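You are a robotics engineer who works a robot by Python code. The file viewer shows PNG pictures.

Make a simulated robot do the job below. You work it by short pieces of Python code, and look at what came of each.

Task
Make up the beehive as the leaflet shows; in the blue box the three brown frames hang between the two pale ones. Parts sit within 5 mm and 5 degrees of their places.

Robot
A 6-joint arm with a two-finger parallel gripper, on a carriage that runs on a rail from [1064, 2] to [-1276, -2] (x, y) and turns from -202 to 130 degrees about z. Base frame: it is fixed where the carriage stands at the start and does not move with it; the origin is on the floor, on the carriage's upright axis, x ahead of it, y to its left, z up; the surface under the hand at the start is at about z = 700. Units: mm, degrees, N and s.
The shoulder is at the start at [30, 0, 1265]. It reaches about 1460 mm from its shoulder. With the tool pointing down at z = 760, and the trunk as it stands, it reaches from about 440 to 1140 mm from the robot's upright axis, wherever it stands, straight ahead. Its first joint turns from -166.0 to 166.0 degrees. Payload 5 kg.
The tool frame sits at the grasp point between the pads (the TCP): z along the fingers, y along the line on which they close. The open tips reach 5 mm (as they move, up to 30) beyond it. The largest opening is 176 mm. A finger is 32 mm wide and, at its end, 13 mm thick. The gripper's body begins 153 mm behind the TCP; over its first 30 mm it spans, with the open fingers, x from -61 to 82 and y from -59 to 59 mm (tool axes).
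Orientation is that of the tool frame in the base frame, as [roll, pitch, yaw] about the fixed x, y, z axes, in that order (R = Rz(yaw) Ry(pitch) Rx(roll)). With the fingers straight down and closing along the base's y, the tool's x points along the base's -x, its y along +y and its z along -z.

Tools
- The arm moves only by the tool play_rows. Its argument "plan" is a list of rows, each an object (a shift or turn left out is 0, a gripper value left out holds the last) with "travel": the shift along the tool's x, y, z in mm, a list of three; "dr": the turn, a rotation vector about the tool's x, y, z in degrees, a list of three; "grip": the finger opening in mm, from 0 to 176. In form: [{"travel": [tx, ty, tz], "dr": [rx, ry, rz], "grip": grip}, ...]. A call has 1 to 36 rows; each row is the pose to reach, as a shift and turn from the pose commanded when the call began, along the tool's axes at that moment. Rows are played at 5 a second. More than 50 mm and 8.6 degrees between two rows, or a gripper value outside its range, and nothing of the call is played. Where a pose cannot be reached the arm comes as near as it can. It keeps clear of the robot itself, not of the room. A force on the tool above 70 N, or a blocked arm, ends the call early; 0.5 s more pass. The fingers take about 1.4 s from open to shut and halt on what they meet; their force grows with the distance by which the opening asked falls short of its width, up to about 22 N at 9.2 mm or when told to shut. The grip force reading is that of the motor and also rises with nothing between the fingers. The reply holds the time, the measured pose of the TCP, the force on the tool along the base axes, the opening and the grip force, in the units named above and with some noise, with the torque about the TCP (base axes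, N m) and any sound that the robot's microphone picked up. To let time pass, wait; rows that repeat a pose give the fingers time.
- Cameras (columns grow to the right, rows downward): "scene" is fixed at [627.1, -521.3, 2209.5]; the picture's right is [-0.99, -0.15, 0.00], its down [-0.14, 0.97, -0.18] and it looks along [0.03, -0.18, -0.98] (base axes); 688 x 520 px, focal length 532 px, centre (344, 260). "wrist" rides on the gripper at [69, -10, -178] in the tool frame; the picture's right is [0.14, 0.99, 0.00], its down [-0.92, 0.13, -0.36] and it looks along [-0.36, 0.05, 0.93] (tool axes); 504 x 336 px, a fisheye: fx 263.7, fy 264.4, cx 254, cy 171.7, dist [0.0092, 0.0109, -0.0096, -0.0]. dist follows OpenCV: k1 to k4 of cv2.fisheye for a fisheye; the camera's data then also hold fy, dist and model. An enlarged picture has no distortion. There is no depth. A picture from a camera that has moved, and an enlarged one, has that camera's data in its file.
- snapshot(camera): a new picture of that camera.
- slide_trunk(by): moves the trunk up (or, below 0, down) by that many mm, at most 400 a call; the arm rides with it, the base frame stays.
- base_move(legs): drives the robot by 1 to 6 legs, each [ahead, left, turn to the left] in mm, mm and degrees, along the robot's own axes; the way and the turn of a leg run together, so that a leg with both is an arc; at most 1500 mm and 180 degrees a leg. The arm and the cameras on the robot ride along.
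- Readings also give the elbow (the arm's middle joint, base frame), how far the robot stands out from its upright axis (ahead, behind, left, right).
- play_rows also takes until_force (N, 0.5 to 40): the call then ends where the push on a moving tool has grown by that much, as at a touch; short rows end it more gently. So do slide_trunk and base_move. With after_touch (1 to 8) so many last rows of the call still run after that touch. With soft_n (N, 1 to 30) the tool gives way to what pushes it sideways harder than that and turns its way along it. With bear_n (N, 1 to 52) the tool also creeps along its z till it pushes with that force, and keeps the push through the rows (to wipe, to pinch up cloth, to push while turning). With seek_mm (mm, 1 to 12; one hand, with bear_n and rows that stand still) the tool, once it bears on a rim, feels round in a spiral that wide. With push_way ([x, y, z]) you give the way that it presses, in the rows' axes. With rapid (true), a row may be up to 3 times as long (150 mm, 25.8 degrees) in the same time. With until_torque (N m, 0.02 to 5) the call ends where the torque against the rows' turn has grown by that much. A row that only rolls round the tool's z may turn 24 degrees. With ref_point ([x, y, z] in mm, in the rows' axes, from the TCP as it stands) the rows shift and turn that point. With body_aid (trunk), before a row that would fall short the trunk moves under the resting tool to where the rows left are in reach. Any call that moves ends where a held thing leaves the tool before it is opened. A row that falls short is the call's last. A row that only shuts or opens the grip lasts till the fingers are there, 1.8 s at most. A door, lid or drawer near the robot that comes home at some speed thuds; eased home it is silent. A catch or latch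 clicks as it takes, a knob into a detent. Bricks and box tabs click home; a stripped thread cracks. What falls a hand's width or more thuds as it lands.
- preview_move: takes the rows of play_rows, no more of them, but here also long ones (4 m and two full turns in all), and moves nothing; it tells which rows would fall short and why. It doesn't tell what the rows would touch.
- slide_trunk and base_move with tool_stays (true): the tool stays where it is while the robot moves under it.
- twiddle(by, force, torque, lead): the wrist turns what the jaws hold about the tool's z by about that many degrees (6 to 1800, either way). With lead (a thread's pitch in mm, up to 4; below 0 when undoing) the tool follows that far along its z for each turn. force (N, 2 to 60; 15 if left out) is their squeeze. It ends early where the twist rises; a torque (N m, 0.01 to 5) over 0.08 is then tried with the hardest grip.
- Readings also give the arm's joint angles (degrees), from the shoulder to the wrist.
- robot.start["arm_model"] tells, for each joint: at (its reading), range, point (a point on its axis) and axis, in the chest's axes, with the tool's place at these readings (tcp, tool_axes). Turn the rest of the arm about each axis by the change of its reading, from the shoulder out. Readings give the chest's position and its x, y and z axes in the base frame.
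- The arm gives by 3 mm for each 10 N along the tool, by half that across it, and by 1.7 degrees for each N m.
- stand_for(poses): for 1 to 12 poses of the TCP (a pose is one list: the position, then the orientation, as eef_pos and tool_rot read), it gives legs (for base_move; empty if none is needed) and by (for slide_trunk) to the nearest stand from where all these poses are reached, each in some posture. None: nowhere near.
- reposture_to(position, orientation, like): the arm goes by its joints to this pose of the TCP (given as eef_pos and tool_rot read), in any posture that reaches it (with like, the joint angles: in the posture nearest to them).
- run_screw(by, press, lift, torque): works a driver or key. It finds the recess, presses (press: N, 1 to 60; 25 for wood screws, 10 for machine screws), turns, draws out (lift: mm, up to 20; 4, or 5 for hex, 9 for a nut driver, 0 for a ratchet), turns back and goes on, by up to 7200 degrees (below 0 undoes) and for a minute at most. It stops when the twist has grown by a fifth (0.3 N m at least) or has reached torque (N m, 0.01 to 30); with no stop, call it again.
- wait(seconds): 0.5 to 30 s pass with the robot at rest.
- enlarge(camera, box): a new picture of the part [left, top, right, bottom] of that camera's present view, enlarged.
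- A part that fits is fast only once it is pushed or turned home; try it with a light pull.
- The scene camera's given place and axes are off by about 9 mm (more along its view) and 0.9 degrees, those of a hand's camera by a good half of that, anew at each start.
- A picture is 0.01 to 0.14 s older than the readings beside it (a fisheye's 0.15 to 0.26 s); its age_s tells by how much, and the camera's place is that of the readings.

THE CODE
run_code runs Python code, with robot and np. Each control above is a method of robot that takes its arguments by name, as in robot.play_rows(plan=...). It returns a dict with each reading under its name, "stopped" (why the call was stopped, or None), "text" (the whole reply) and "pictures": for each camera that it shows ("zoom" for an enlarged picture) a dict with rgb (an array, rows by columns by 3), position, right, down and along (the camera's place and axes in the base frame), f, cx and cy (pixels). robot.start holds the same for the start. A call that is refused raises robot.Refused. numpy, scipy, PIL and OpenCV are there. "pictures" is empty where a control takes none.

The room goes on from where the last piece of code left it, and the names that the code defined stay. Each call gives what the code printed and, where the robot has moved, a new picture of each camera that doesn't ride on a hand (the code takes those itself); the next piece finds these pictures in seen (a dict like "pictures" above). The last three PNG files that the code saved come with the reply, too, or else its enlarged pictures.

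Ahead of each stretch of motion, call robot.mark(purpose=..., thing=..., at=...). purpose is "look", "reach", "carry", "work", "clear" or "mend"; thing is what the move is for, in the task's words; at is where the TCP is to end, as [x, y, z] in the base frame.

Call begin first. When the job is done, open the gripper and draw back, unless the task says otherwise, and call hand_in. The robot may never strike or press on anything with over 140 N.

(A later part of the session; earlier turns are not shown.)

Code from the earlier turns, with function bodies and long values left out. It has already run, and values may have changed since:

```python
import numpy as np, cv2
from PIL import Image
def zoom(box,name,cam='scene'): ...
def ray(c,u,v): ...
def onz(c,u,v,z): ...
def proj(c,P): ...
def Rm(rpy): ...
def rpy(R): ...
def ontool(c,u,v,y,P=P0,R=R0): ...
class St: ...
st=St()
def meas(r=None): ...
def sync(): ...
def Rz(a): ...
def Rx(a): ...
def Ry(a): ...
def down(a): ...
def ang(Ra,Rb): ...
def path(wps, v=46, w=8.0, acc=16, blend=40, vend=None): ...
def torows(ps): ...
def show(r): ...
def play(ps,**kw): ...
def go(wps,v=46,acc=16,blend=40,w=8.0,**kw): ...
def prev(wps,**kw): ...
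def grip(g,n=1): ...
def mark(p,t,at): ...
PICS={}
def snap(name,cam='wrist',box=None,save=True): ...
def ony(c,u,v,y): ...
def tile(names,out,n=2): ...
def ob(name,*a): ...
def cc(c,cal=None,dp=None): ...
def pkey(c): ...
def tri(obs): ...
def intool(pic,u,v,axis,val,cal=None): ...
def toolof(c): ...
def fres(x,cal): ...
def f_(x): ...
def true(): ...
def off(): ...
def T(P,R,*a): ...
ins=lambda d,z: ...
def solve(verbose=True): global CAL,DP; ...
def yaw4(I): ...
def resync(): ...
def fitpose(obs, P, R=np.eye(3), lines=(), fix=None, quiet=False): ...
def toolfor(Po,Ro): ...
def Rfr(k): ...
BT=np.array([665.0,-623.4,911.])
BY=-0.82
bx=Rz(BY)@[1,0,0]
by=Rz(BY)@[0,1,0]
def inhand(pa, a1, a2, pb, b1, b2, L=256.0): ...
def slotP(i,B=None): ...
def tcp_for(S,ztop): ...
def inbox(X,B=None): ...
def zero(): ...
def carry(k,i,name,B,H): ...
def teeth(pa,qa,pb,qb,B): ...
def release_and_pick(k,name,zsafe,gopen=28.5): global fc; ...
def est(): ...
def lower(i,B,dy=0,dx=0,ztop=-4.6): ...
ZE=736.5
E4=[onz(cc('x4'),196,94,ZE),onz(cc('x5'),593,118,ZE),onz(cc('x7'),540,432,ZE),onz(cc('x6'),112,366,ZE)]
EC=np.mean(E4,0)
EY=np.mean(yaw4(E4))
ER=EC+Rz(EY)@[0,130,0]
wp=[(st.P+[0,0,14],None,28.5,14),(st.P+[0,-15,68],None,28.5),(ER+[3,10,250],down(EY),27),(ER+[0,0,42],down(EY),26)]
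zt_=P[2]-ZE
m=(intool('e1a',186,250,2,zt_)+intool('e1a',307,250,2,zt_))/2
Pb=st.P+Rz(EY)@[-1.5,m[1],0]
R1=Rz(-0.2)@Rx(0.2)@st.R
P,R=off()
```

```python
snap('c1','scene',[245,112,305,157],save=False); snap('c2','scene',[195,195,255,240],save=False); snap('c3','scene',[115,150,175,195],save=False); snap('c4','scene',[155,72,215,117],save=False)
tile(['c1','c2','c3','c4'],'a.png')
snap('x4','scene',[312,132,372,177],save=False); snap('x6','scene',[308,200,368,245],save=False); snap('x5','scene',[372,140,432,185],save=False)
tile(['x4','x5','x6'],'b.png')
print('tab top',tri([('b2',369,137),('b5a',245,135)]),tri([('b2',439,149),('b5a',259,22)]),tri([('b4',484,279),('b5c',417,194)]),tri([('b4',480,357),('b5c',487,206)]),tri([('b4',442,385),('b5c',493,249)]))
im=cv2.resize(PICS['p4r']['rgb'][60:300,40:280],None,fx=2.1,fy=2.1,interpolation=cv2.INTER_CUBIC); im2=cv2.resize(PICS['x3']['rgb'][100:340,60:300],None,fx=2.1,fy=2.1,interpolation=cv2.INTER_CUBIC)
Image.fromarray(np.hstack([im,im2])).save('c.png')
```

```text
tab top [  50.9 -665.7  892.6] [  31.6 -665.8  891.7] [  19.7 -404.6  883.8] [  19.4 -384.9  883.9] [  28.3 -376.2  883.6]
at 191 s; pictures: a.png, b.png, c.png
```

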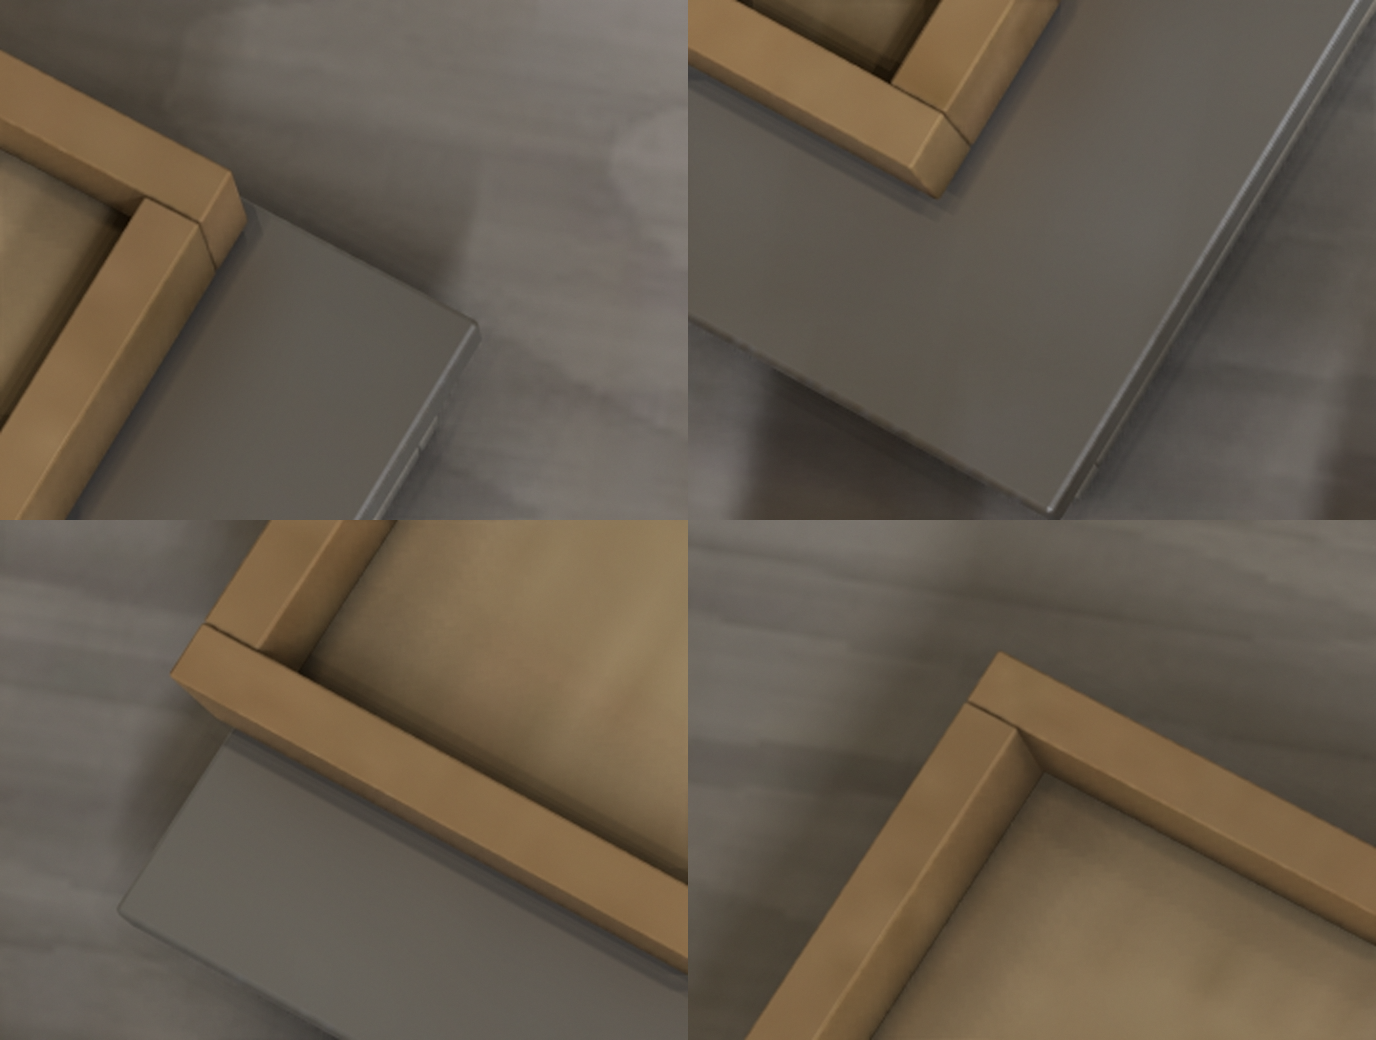

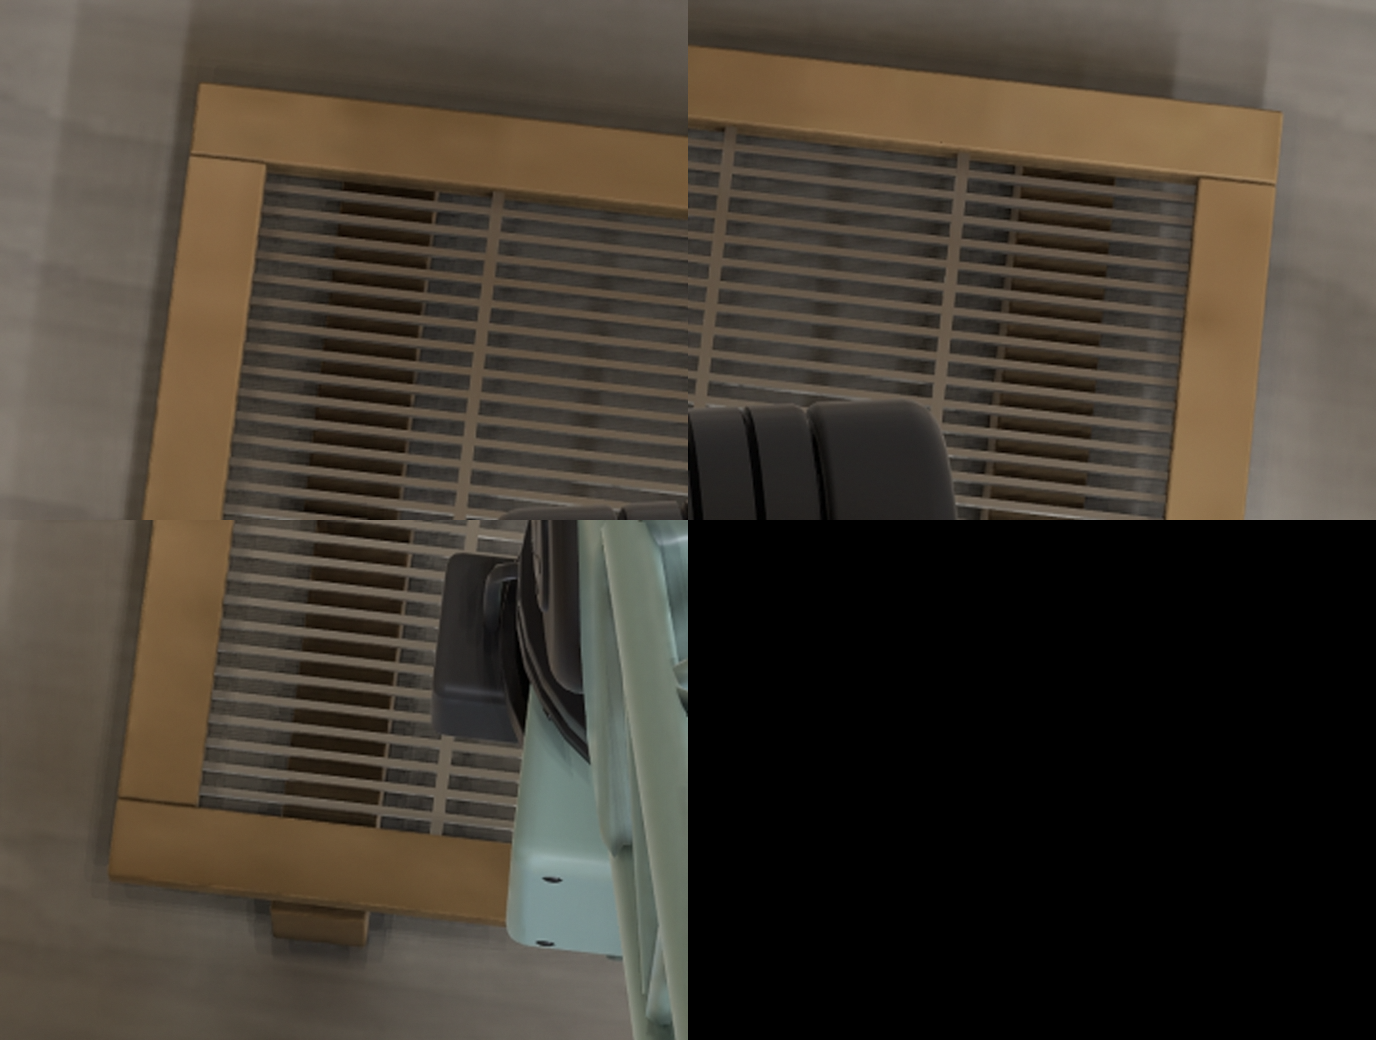

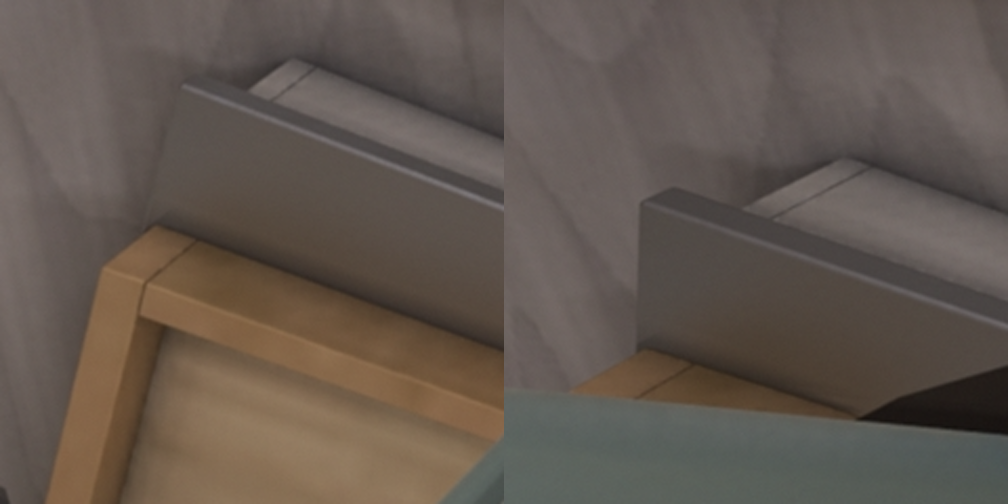

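```python
RA=tri([('c1',476,323),('p4r',126.7,101.4),('x3',124.8,196.7)]); RAl=tri([('c1',482,338),('p4r',135.2,95.7),('x3',140,188.6)]); RS_=tri([('c1',438,420),('p4r',180.5,87.6),('x3',222.9,174.8)])
CA=tri([('c1',231,172),('p4r',89.5,188.6)]); CAb=tri([('c1',247,220),('p4r',113.8,167.1),('x3',128.1,266.7)])
print('roof top',RA,'plate under',RAl,'skirt foot',RS_,'crown top',CA,'crown foot',CAb)
zr=RA[2]; zc_=CA[2]
R3=[RA,onz(cc('c2'),362,513,zr),onz(cc('c3'),118,390,zr)]; print(np.array(R3),np.linalg.norm(R3[0]-R3[1]),np.linalg.norm(R3[2]-R3[1]))
C4=[onz(cc('c4'),312,132,zc_),CA,onz(cc('c2'),221,168,zc_),onz(cc('c3'),171,154,zc_)]; print(np.array(C4),np.mean(C4,0),yaw4(C4),[round(np.linalg.norm(C4[i]-C4[i-1]),1) for i in range(4)])
e=[onz(cc('x4'),199,84,ZE),onz(cc('x5'),595,112,ZE),onz(cc('x6'),108,355,ZE)]
EY=(np.degrees(np.arctan2(*(e[0]-e[1])[1::-1]))+np.degrees(np.arctan2(-(e[2]-e[0])[0],(e[2]-e[0])[1])))/2; EC=(e[1]+e[2])/2; EE=(e[0]+e[2])/2; print(EC,EY,EE)
def Rside(b,yaw): return Rz(yaw)@Ry(90-b)@down(-90)
beta=33; Re=Rside(beta,EY); d=Re[:,2]; n=-Re[:,1]
Q=EE+[0,0,-6.5]
s_=23; g_=19.5
Ge=Q+d*(s_-28.5)+n*g_/2; print('grasp',Ge,rpy(Re),'wrist',Ge-d*333)
Rh=Rside(3,BY); Gh=BT+bx*146+[0,0,28]
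print(robot.stand_for(poses=[list(Ge)+list(rpy(Re)),list(Gh)+list(rpy(Rh)),list(Ge+[0,0,280])+list(rpy(Rside(5,EY)))])['text'])
```

```text
roof top [  896.3 -1101.5   754.8] plate under [  895.7 -1101.3   745.5] skirt foot [  911.1 -1095.5   698.7] crown top [  957.1 -1117.1   788.3] crown foot [  958.4 -1119.    756.1]
[[  896.3 -1101.5   754.8]
 [ 1007.8  -782.7   754.8]
 [ 1325.8  -895.3   754.8]] 337.8237469766849 337.36495493945563
[[ 1218.9 -1209.5   788.3]
 [  957.1 -1117.1   788.3]
 [ 1050.1  -854.7   788.3]
 [ 1311.4  -947.6   788.3]] [ 1134.4 -1032.2   788.3] (np.float64(-19.5088743605797), np.float64(-19.48153538592276)) [np.float64(277.8), np.float64(277.6), np.float64(278.4), np.float64(277.4)]
[ 628.7 -999.7  736.5] 2.6943363414425052 [ 768.4 -992.8  736.5]
grasp [ 767.7 -992.9  741.2] [-123.     0.    92.7] wrist [1046.7 -979.7  922.5]
legs: [[450.7, 0.7, 0.0]]
by: 0.0
at 191 s; pictures: scene
```

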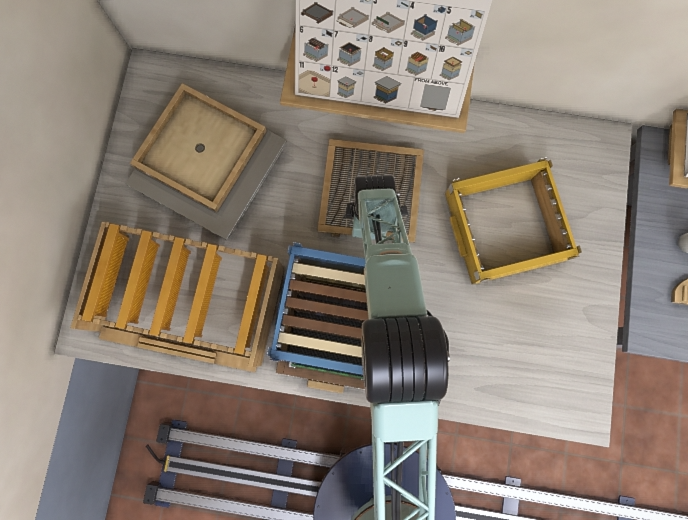

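```python
zero()
pre=Ge-d*55+n*3
mark('mend','queen excluder, side grip on its edge',Ge)
go([(st.P+[0,-3,40],None,10),([620,-900,880],down(-75),30)],v=40,acc=12,blend=25)
r=robot.base_move(legs=[[450,0,0]]); st.r=r; P1,R1=true(); P2,R2=meas(); st.P=(P1+P2)/2; st.R=R1; show(r); print(r['robot x, y, heading'])
snap('cr0'); 
wp=[(Ge-d*130+[0,0,35],Rside(42,EY),30),(pre,Re,30)]
prev(wp)
```

```text
t 194.4 stop: None | P [ 618.9 -898.8  880.6] rpy [180.0, -0.1, 105.0] | F [-0.2, -0.9, -0.5] T [-0.03, -0.02, 0.02] | g 29.9 0.1
   meas-cmd [-1.1  1.2  0.6] [ 0.1  0.  -0. ] J [78.2, 48.7, 0.0, 78.4, 0.1, 53.0, -3.3]
   > joints allow a turn about the tool's z of: [170.0, -170.0]
t 197.4 stop: None | P [1057.4 -900.3  880.6] rpy [179.9, -0.1, 104.5] | F [-0.2, 0.5, -0.2] T [0.0, 0.01, 0.01] | g 29.9 0.0
   meas-cmd [-0.1  0.7 -0.3] [0.1 0.1 0. ] J [78.2, 48.7, 0.0, 78.4, 0.1, 53.0, -3.3]
[849.9, -1.8, -0.7]
every row is in reach
at 197 s; pictures: scene, cr0.png
```

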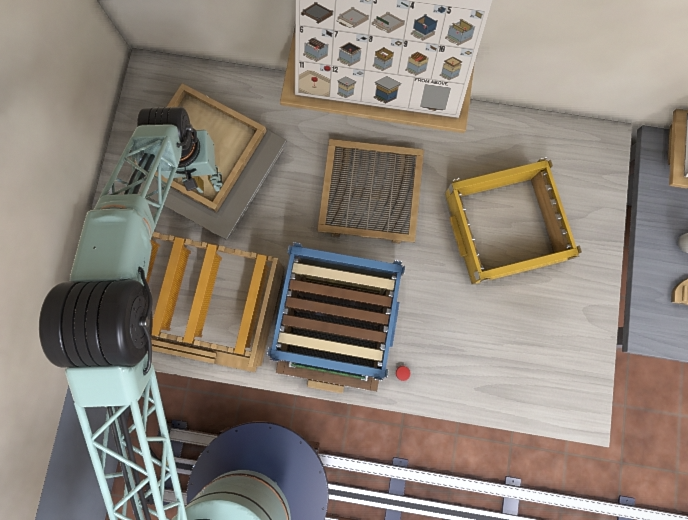

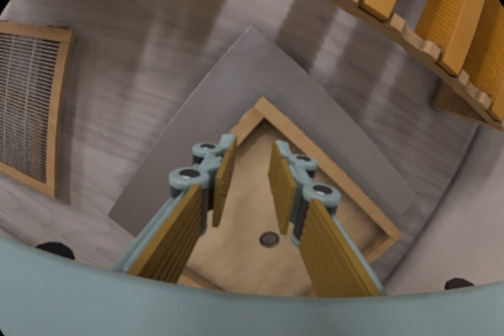

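```python
snap('cr1',box=[222,10,292,80],save=False); snap('cr2',box=[228,80,298,150],save=False); snap('cr3',box=[85,180,155,250],save=False); snap('cr4',box=[360,190,430,260],save=False); snap('cr5',box=[240,210,300,270],save=False); snap('cr6',box=[25,10,95,80],save=False)
tile(['cr1','cr2','cr3','cr4','cr5','cr6'],'a.png',3)
snap('hv','scene',[255,235,425,405])
snap('h1','scene',[275,236,335,281],save=False); snap('h2','scene',[365,248,425,293],save=False); snap('h3','scene',[260,333,320,378],save=False); snap('h4','scene',[350,347,410,392],save=False)
tile(['h1','h2','h3','h4'],'b.png')
```

```text
at 197 s; pictures: a.png, hv.png, b.png
```

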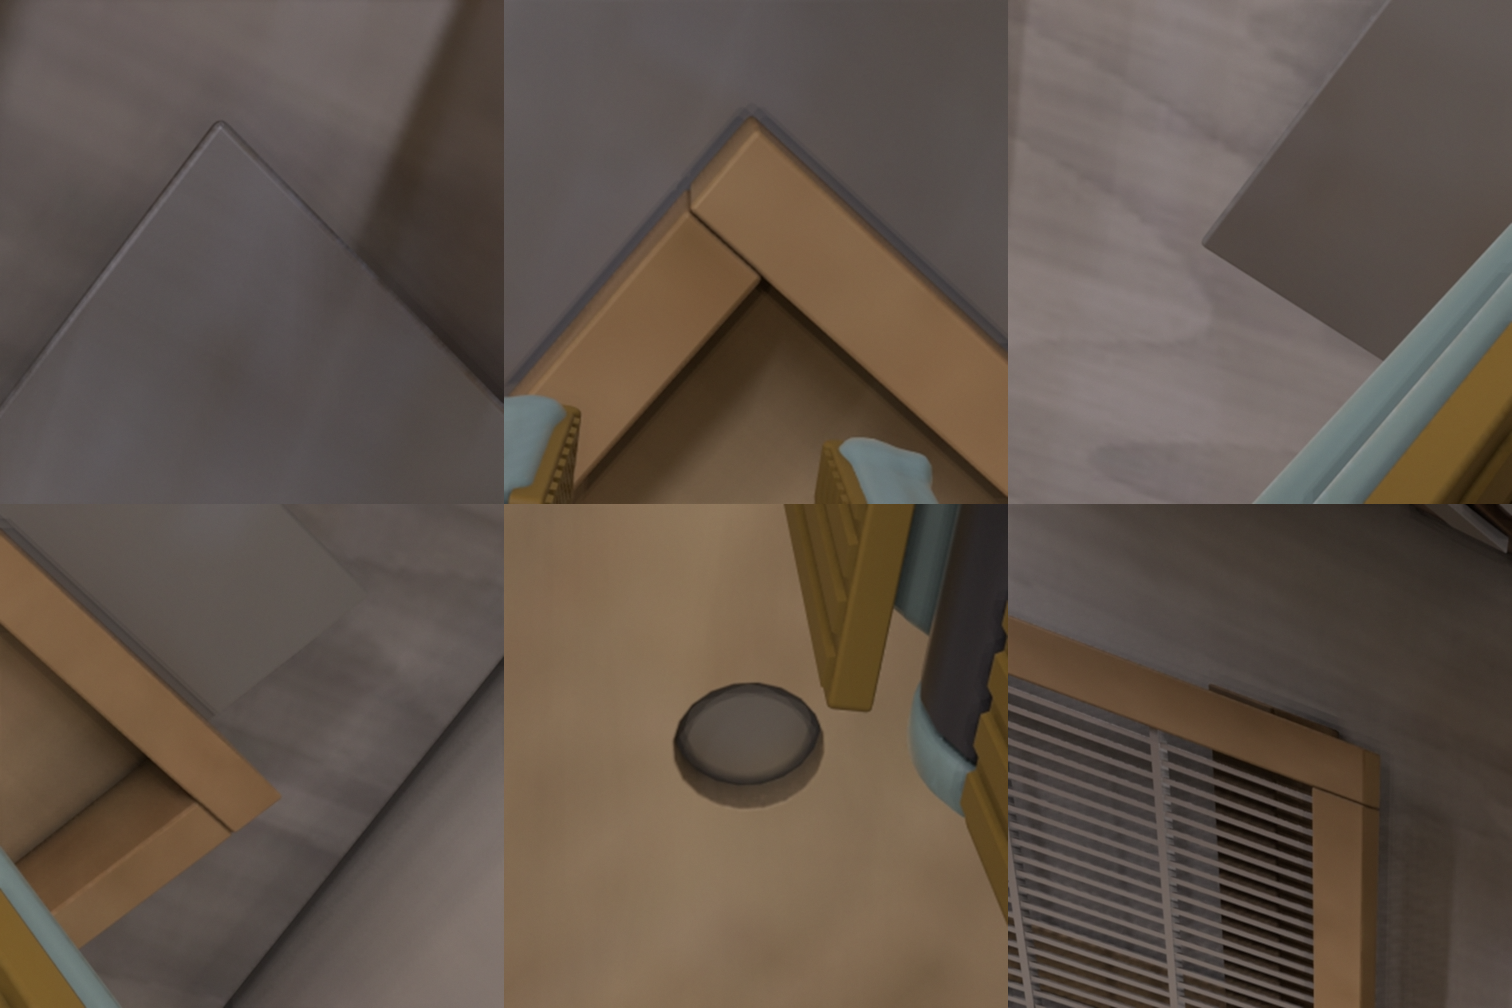

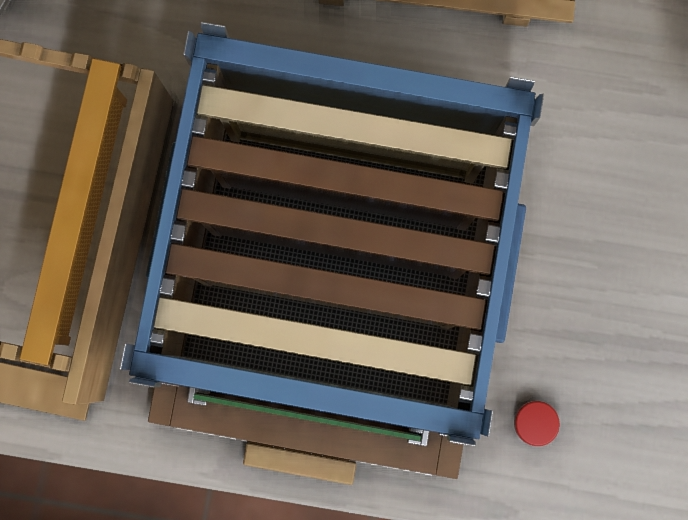

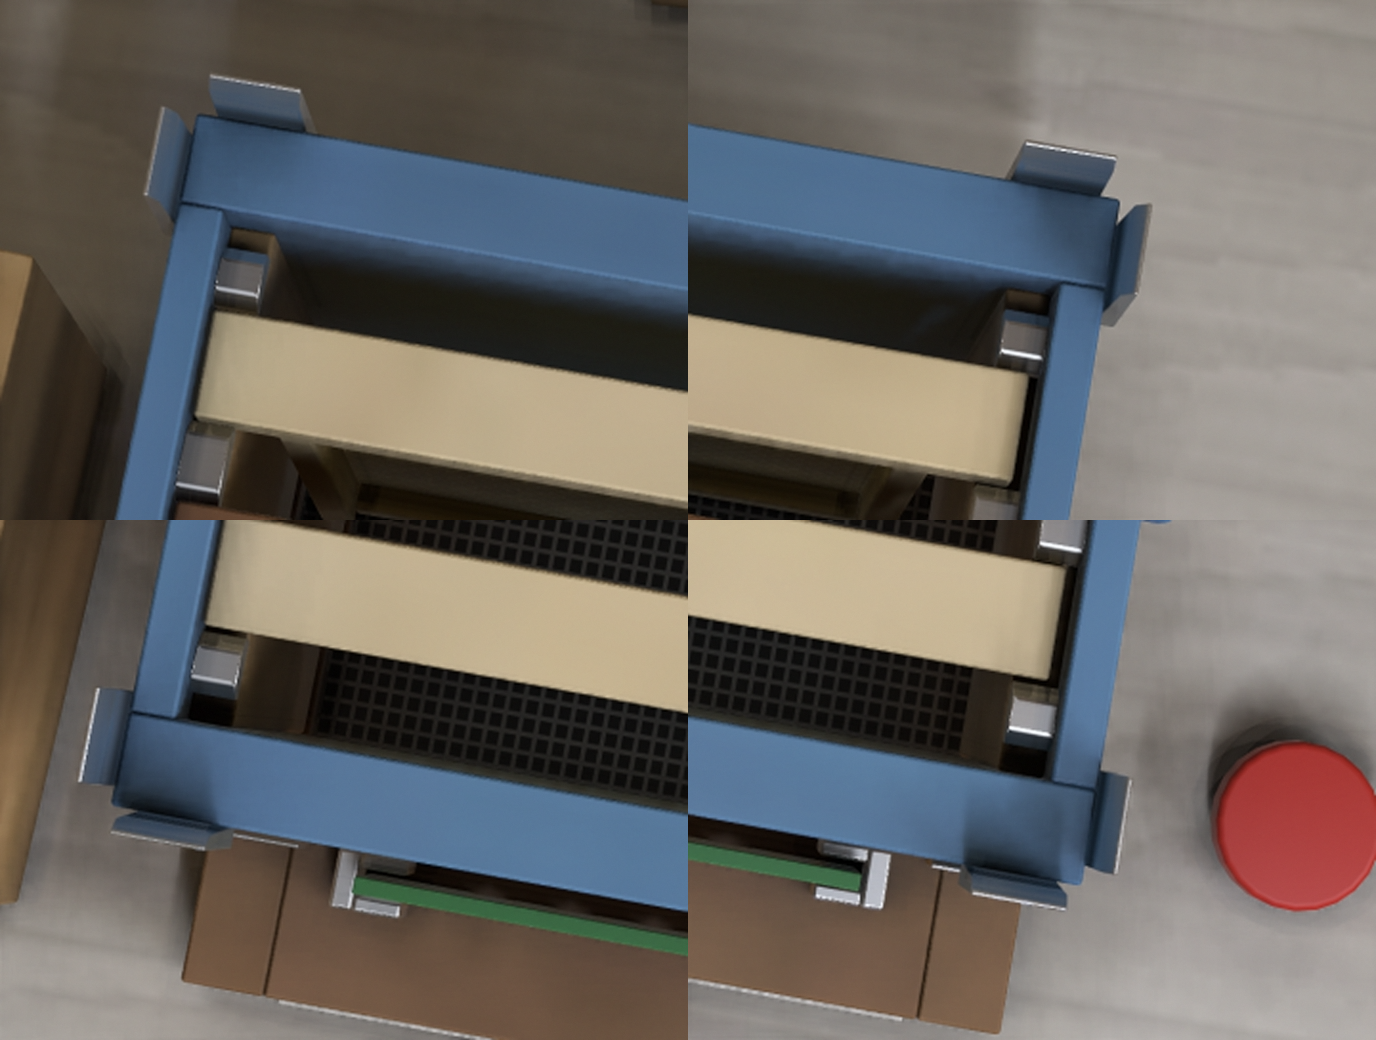

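```python
for nm,o in dict(RB=[('c2',362,513),('cr1',220,126)],RA=[('c1',476,323),('cr3',197,243)],CF=[('c2',221,168),('cr2',251,138)],CFL=[('c3',171,154),('cr4',281,294)],EF=[('x6',108,355),('cr6',356,245)]).items():
    X=tri(o); print(nm,X,[np.round(proj(cc(p),X)[0]-(u,v),1) for p,u,v in o])
print(onz(cc('cr6'),356,245,ZE),e[2], onz(cc('cr2'),251,138,788.3),C4[2])
def onx(c,u,v,x):
    d=ray(c,u,v); p=np.array(c['position']); return p+d*(x-p[0])/d[0]
X=onz(cc('cr6'),356,245,ZE); print('thickness',X[2]-onx(cc('cr6'),373,250,X[0])[2])
zero(); go(wp,v=36,acc=9,blend=35)
off(); snap('e5'); snap('e5a',box=[190,90,330,230])
```

```text
RB [1008.7 -783.9  749.9] [array([ 1.8, -1.1]), array([ 2.5, -1.1])]
RA [  896.2 -1102.8   752.8] [array([-0.8, -1.7]), array([-0.4, -1.7])]
CF [1051.9 -857.4  780. ] [array([ 2.8, -2.5]), array([ 5. , -3.1])]
CFL [1311.7 -948.4  787.5] [array([ 0.7, -2. ]), array([ 1.2, -1.6])]
EF [ 762.1 -854.3  735.3] [array([ 0.8, -2.2]), array([ 0.7, -1.4])]
[ 762.8 -854.8  736.5] [ 762.1 -853.4  736.5] [1050.8 -857.5  788.3] [1050.1 -854.7  788.3]
thickness 7.88374754157212
t 200.6 stop: None | P [ 811.3 -990.1  774.4] rpy [-123.0, 0.1, 92.8] | F [0.7, 0.0, 1.1] T [-0.03, -0.05, 0.06] | g 29.9 0.2
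   meas-cmd [-0.9  0.7  0.8] [-0.1 -0.   0.1] J [77.3, 70.2, 0.0, 63.0, -59.3, 74.2, 41.7]
   > joints allow a turn about the tool's z of: [130.0, -210.0]
true [ 811.2 -989.8  774.3] [-123.     0.2   92.8] cmd-true [ 0.9 -0.9 -0.7] [ 0.2  0.  -0.1]
at 201 s; pictures: scene, e5.png, e5a.png
```

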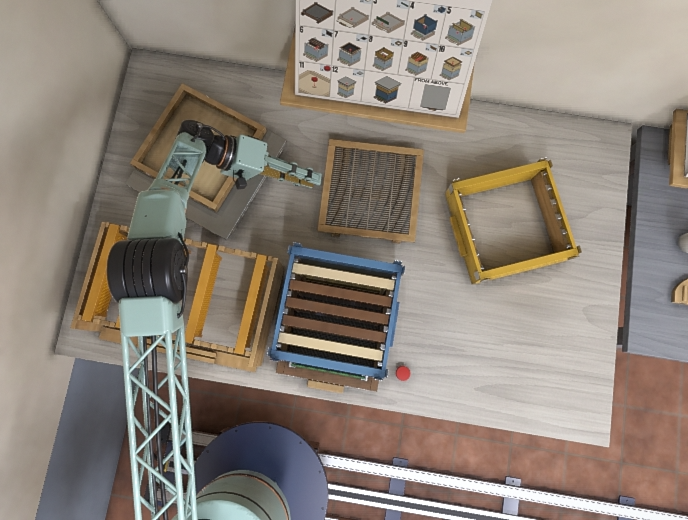

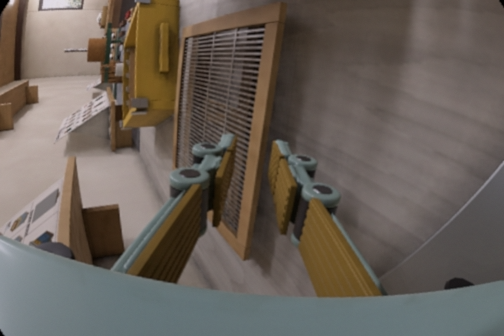

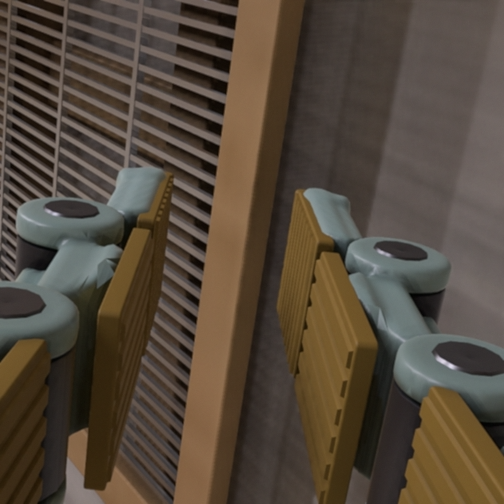

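```python
c=cc('e5a'); ex_=Rz(EY)@[1,0,0]
def onplane(c,u,v,p,n):
    dd=ray(c,u,v); o=np.array(c['position']); return o+dd*((p-o)@n)/(dd@n)
print([onplane(c,*q,EE,ex_) for q in [(303,0),(224,503),(281,0),(200,503)]], [(onz(c,*q,ZE)-EE)@ex_ for q in [(237,0),(174,503),(281,0),(200,503)]])
P,R=toolof(PICS['e5a']); Qm=onplane(c,263,250,EE,ex_); print('Q in tool',R.T@(Qm-P))
```

```text
[array([ 765.6, -933.8,  731.7]), array([  772.9, -1089.1,   732.5]), array([ 765.7, -934.4,  738.8]), array([  772.8, -1086.6,   741.9])] [np.float64(-23.38525517974535), np.float64(-22.537091188393635), np.float64(-3.0786633871697893), np.float64(-7.457348507113608)]
Q in tool [-10.6  11.9  58.9]
at 201 s; pictures: none, as the robot has not moved
```

```python
r=go([(st.P+d*55,None,30)],v=5,until_force=5)
off(); snap('e6a',box=[190,90,330,230])
if not r['stopped']:
    grip(0); P,R=off(); snap('e6b',box=[190,90,330,230])
    Q0=st.P+st.R@[0,st.r['grip_width']/2,5.5]; F=Q0-ex_*232; print('Q0',Q0)
    wps=[]
    for t in np.linspace(0,1,7)[1:]:
        th=19*t; b=33-15*t; rel=np.radians(max(b-th,0)); gg=max(23*np.tan(rel)+5/np.cos(rel),8)
        Qt=F+Rz(EY)@Ry(-th)@[232,0,0]; Rt=Rside(b,EY)
        wps.append((Qt-Rt@[0,gg/2,5.5],Rt,0))
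    mark('carry','queen excluder',Gh)
    go(wps,v=9,acc=4,blend=5,w=8)
    off(); snap('e7'); 
```

```text
t 203.3 stop: None | P [ 766.7 -992.4  742.4] rpy [-123.0, -0.1, 92.8] | F [-0.8, -0.1, -0.3] T [-0.03, 0.04, -0.01] | g 29.9 0.0
   meas-cmd [ 0.6  0.5 -1.3] [0.1 0.  0.1] J [79.8, 71.8, 0.0, 63.4, -61.3, 71.7, 42.5]
   > joints allow a turn about the tool's z of: [130.0, -210.0]
true [ 764.9 -993.   743.7] [-122.9   -0.1   92.7] cmd-true [ 1.2  0.  -0. ] [-0.1 -0.1 -0. ]
t 204.1 stop: None | P [ 767.6 -992.5  741.6] rpy [-122.2, 0.0, 92.7] | F [0.4, -0.5, 1.5] T [-0.02, 0.54, 0.03] | g 18.5 21.4
   meas-cmd [ 1.5  0.4 -2.1] [-0.   0.8  0. ] J [79.7, 72.0, 0.0, 63.3, -61.8, 72.2, 42.9]
   > mean force: [-0.04, -0.4, 0.74]
   > joints allow a turn about the tool's z of: [130.0, -210.0]
true [ 766.7 -992.6  743.4] [-122.2    0.1   92.6] cmd-true [-0.6 -0.4  0.3] [ 0.1 -0.8  0.1]
Q0 [ 766.5 -992.9  732.9]
t 206.9 stop: None | P [ 758.5 -993.2  813.6] rpy [-108.2, 0.0, 92.9] | F [0.3, -0.4, -1.7] T [0.01, -0.23, -0.02] | g 7.3 21.6
   meas-cmd [ 0.6  0.1 -0.4] [ 0.  -0.2  0.2] J [78.2, 72.6, 0.0, 62.3, -71.1, 83.0, 45.1]
   > joints allow a turn about the tool's z of: [120.0, -210.0]
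true [ 758.6 -993.9  814. ] [-108.2    0.1   92.8] cmd-true [-0.7  0.6  0. ] [ 0.   0.2 -0.1]
at 207 s; pictures: scene, e6a.png, e6b.png, e7.png
```

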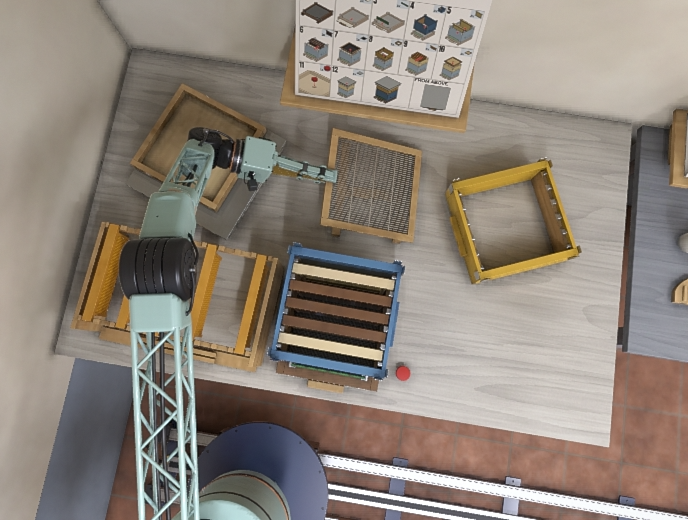

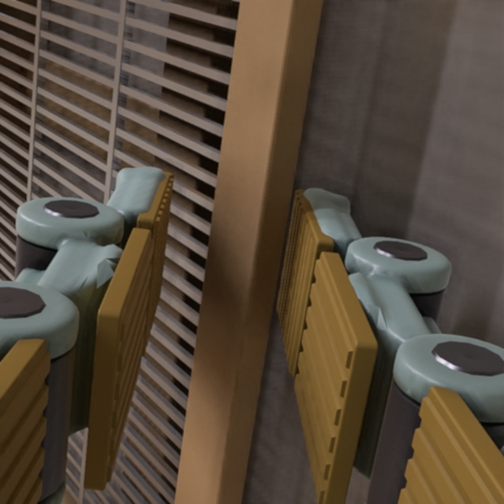

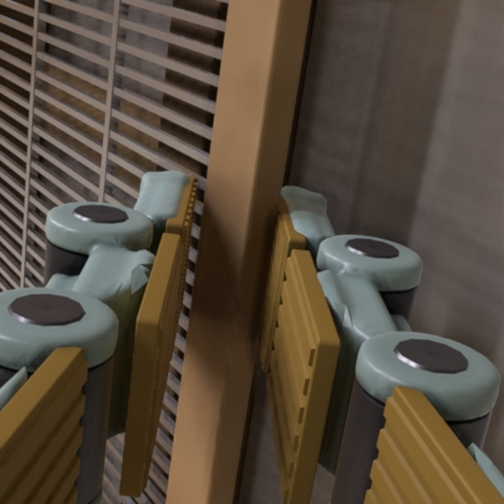

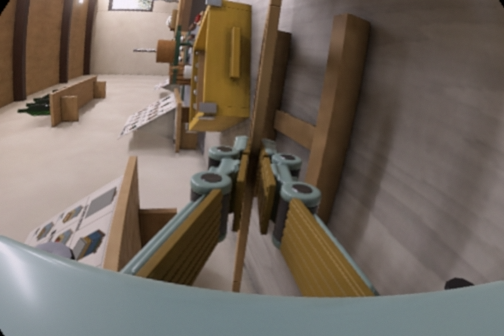

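```python
snap('e7s','scene',[305,118,440,250]); snap('e7a',box=[240,0,310,70],save=False); snap('e7b',box=[205,240,275,310],save=False); snap('e7c',box=[225,110,295,180],save=False); tile(['e7a','e7b','e7c'],'a.png',3)
```

```text
at 207 s; pictures: e7s.png, a.png
```

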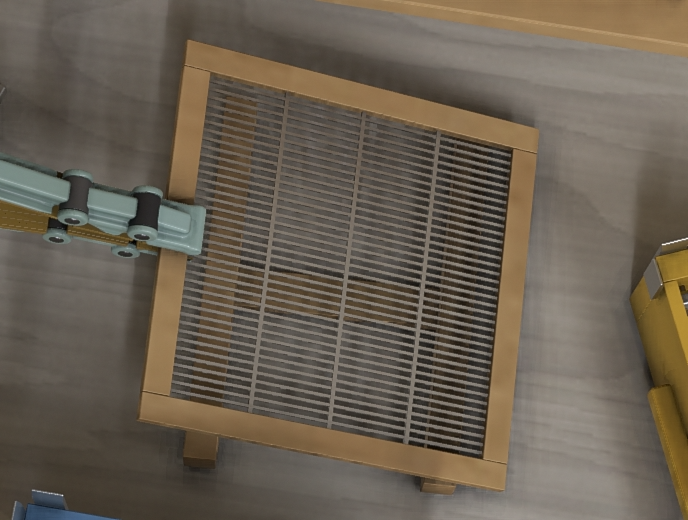

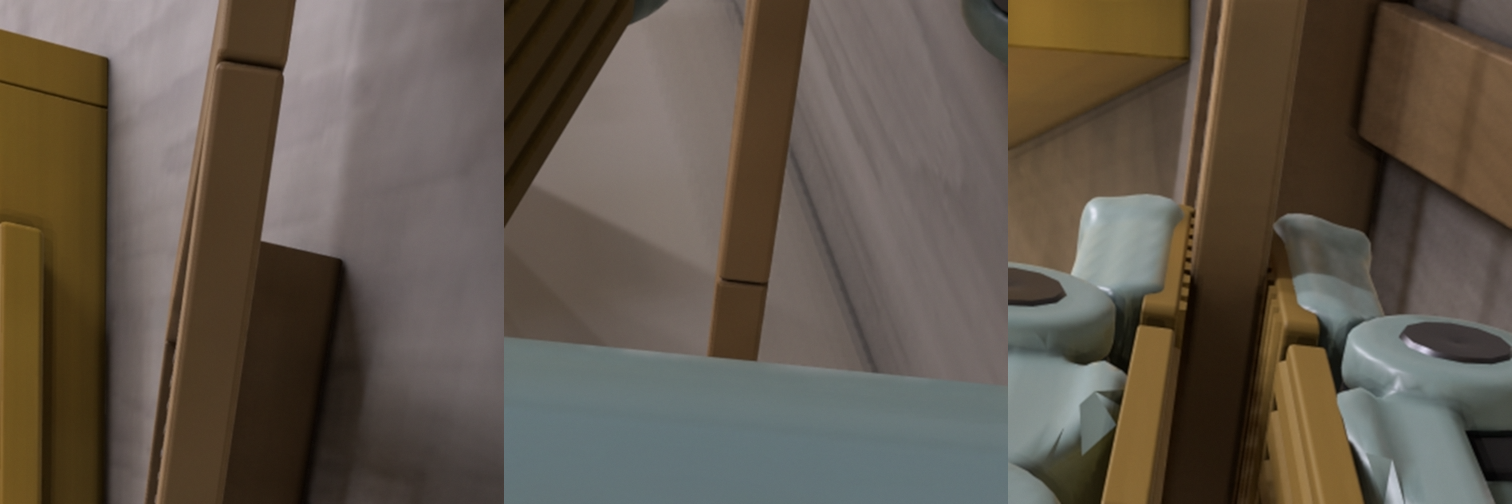

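```python
h=139.5
Pe,Re_=fitpose([('e7s',188,41,(h,-h,8)),('e7s',539,128,(-h,-h,8)),('e7s',504,489,(-h,h,8)),('e7s',138,419,(h,h,8)),('e7a',218,62,(h,119.5,8)),('e7a',283,69,(h,119.5,0)),('e7b',214,278,(h,-119.5,8)),('e7b',263,283,(h,-119.5,0)),('e7a',166,342,(-h,119.5,8))],np.array([630,-1000,770.]),Rz(EY)@Ry(-19))
P,R=toolof(PICS['e7a']); hP,hR=R.T@(Pe-P),R.T@Re_; print(hP,np.round(hR,3).tolist(), 'edge in tool',hP+hR@[h,0,4])
BT[2]=910.5
def plate(th,dx=0,dz=0,B=None,hh=h):
    # plate tilted by th about its far (-x) lower edge, which lies dz above the rim
    B=BT if B is None else B
    Ro=Rz(BY)@Ry(-th); return toolfor(B+bx*(-hh+dx)+[0,0,dz]+Ro@[hh,0,0],Ro)
a=toolfor([640,-985,900],Rz(2)@Ry(-12)); b=toolfor([655,-900,990],Rz(0.5)@Ry(-7)); c=plate(5,1,55); d_=plate(5,1,32)
wp=[(a[0],a[1],0),(b[0],b[1],0),(c[0],c[1],0),(d_[0],d_[1],0)]
print(d_[0],rpy(d_[1])); prev(wp+[plate(4.5,0,0)+(0,)])
```

```text
fit [ 627.4 -999.8  765.5] [  0.1 -18.7   2.6] res [1.7 0.6 0.7 1.  1.3 1.1 0.2 0.4 0.7] []
[  0.4   5.1 139.9] [[-0.003, 1.0, -0.001], [-0.009, -0.001, -1.0], [-1.0, -0.003, 0.009]] edge in tool [-0.  -0.1  0.4]
[ 804.5 -625.4  970.7] [-94.5   0.1  89.4]
every row is in reach
at 207 s; pictures: scene
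```

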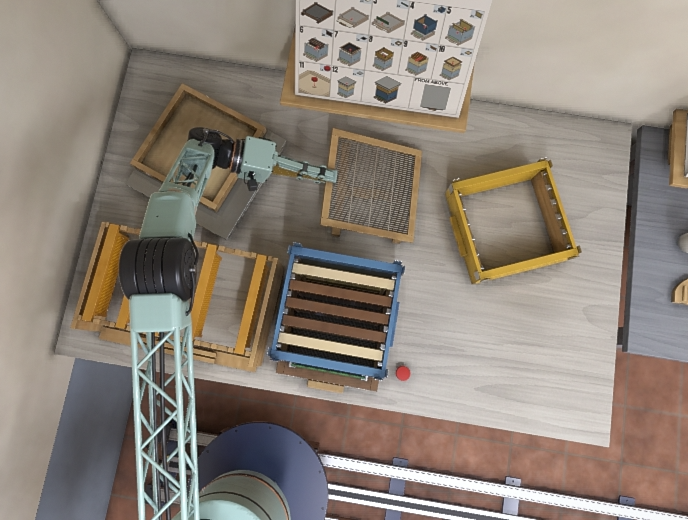

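```python
zero(); mark('carry','queen excluder',plate(4.5,0,0)[0])
go(wp,v=36,acc=7,blend=40)
P,R=off(); print('plate',P+R@hP,rpy(R@hR))
snap('e8'); snap('e8s','scene',[255,225,425,395])
snap('h1','scene',[275,236,335,281],save=False); snap('h2','scene',[365,248,425,293],save=False); snap('h3','scene',[260,333,320,378],save=False); snap('h4','scene',[350,347,410,392],save=False)
tile(['h1','h2','h3','h4'],'b.png')
```

```text
t 211.2 stop: None | P [ 804.2 -626.2  970.8] rpy [-94.5, 0.0, 89.3] | F [-0.6, 0.1, -3.9] T [0.01, -0.29, 0.05] | g 8.0 22.1
   meas-cmd [-0.3 -0.8  0.1] [ 0.1 -0.  -0.1] J [67.2, 50.6, 0.0, 116.2, -66.7, 90.8, 77.9]
   > joints allow a turn about the tool's z of: [90.0, -250.0]
true [ 803.3 -625.6  970.5] [-94.4   0.1  89.4] cmd-true [1.2 0.2 0.2] [-0.  -0.1 -0. ]
plate [ 664.3 -623.6  954.7] [ 0.  -4.9 -0.8]
at 211 s; pictures: scene, e8.png, e8s.png, b.png
```

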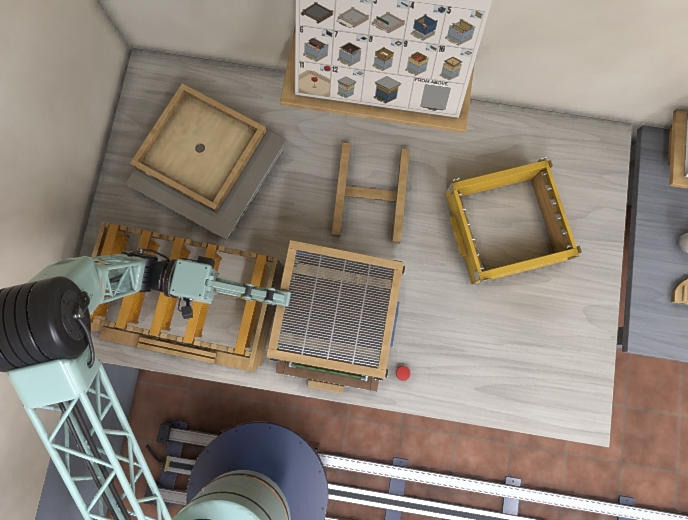

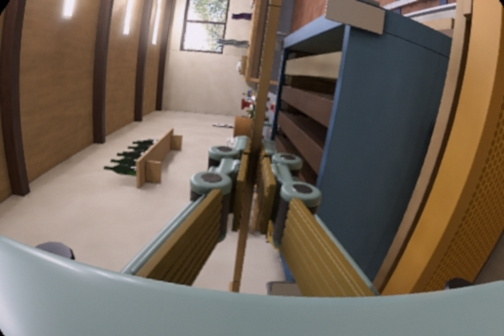

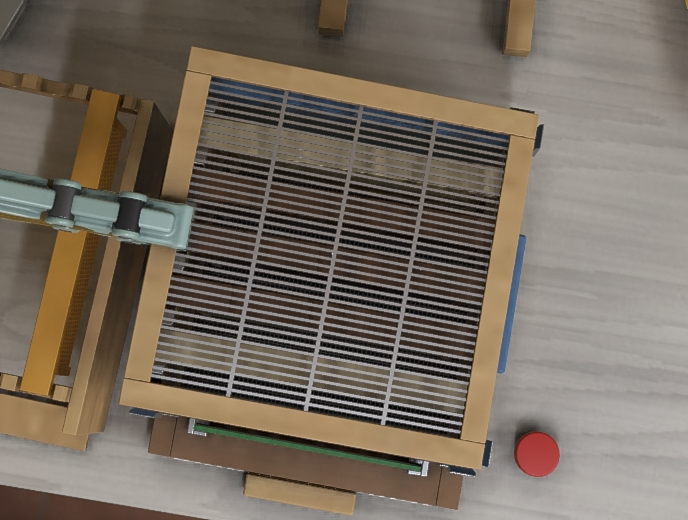

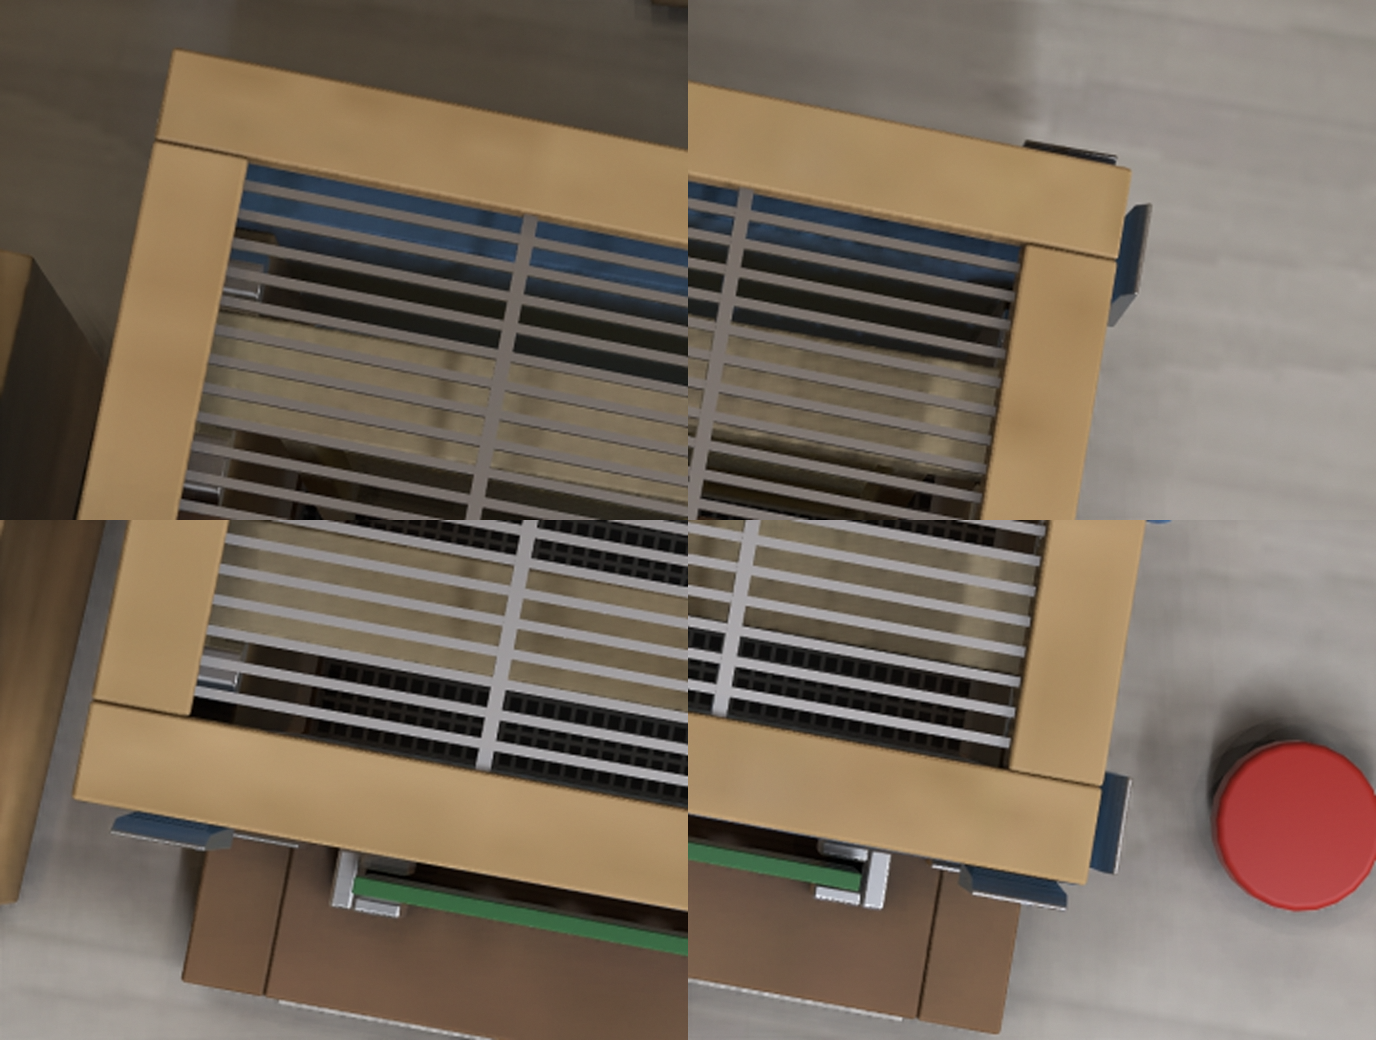

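```python
snap('e8a',box=[240,0,310,70],save=False); snap('e8b',box=[205,240,275,310],save=False); snap('e8c',box=[315,0,395,60],save=False); tile(['e8a','e8b','e8c'],'a.png',3)
obs=[('h1',174,50,(h,-h,8)),('h2',443,169,(-h,-h,8)),('h4',397,364,(-h,h,8)),('h3',74,278,(h,h,8))]
Pe,Re_=fitpose(obs,P+R@hP,R@hR,fix={2:(P+R@hP)[2]-0.8,3:0})
print([inbox(Pe+Re_@np.array(m))-[0,0,0] for m in [(h,-h,0),(-h,-h,0),(-h,h,0),(h,h,0)]])
```

```text
fit [ 666.7 -624.4  953.9] [ 0.  -5.8 -0.9] res [0.3 0.1 0.3 0.3] [-0. -0.]
[array([ 140.3, -140.7,   57.3]), array([-137.3, -140.2,   29.3]), array([-136.9,  138.8,   29.5]), array([140.7, 138.3,  57.5])]
at 211 s; pictures: a.png
```

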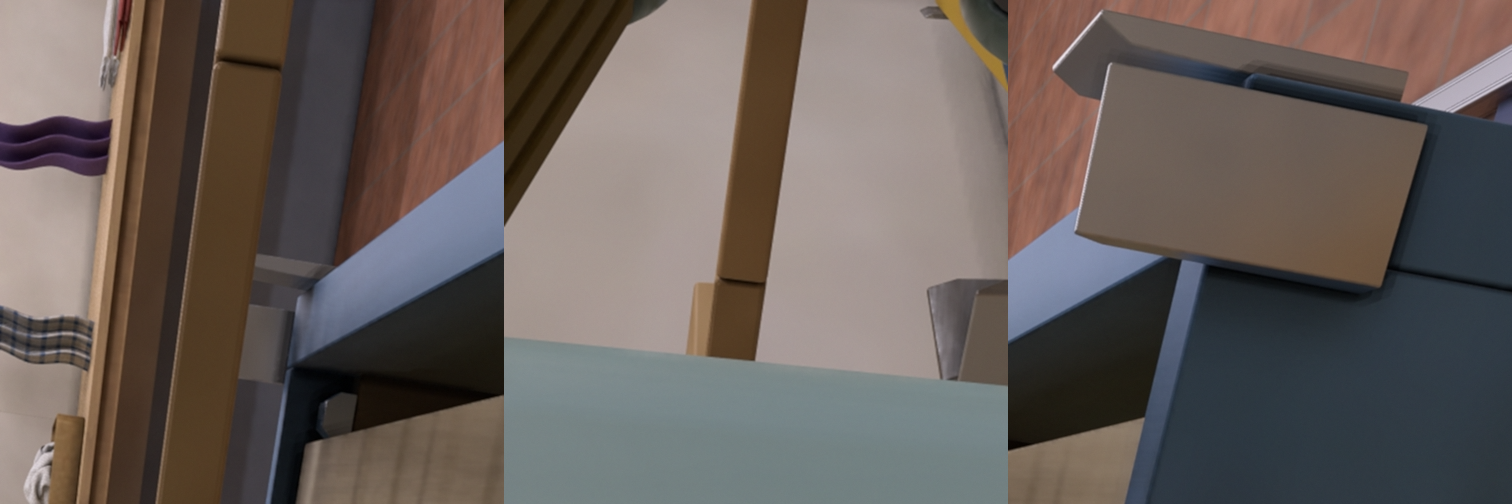

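```python
c=cc('e8c')
print('rim',inbox(onplane(c,198,266,BT+bx*140,bx)),'tab top',inbox(onplane(c,68,233,BT+bx*146,bx)),inbox(onplane(c,103,63,BT+bx*146,bx)),'tab foot',inbox(onplane(c,375,288,BT+bx*142,bx)))
```

```text
rim [140.  115.2   5. ] tab top [146.  114.8  26.9] [146.  133.9  27. ] tab foot [142.  116.  -21.2]
at 211 s; pictures: none, as the robot has not moved
```

```python
P0_=st.P+bx*-2.5+by*1.0; R0_=st.R.copy()
R1=Rz(BY)@Ry(1.3)@Rz(-BY)@R0_
go([(P0_+[0,0,-8],R0_,0),(P0_+[0,0,-24],R0_,0),(P0_+[0,0,-39],R1,0)],v=3,blend=3,until_force=6)
P,R=off(); snap('e9'); snap('e9c',box=[245,0,345,70]); 
snap('h1','scene',[275,236,335,281],save=False); snap('h2','scene',[365,248,425,293],save=False); snap('h3','scene',[260,333,320,378],save=False); snap('h4','scene',[350,347,410,392],save=False)
tile(['h1','h2','h3','h4'],'b.png')
```

```text
t 214.2 stop: stopped in row 13: the force on the tool changed by as much as was asked; the commanded pose now lies on the row's line, as far along as the tool got | P [ 803.6 -624.5  942.1] rpy [-93.7, 0.0, 89.3] | F [-0.4, -0.1, -0.2] T [0.05, -0.17, 0.06] | g 7.6 21.7
   meas-cmd [ -0.9   0.9 -28.6] [ 0.1  0.8 -0.1] J [67.3, 53.5, 0.0, 115.9, -66.8, 90.4, 80.2]
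   > joints allow a turn about the tool's z of: [90.0, -250.0]
   > stopped in row 13: the force on the tool changed by as much as was asked; the commanded pose now lies on the row's line, as far along as the tool got
true [ 802.2 -625.2  941.2] [-93.7   0.1  89.4] cmd-true [1.4 0.7 0.9] [ 0.1 -0.  -0.1]
at 214 s; pictures: scene, e9.png, e9c.png, b.png
```

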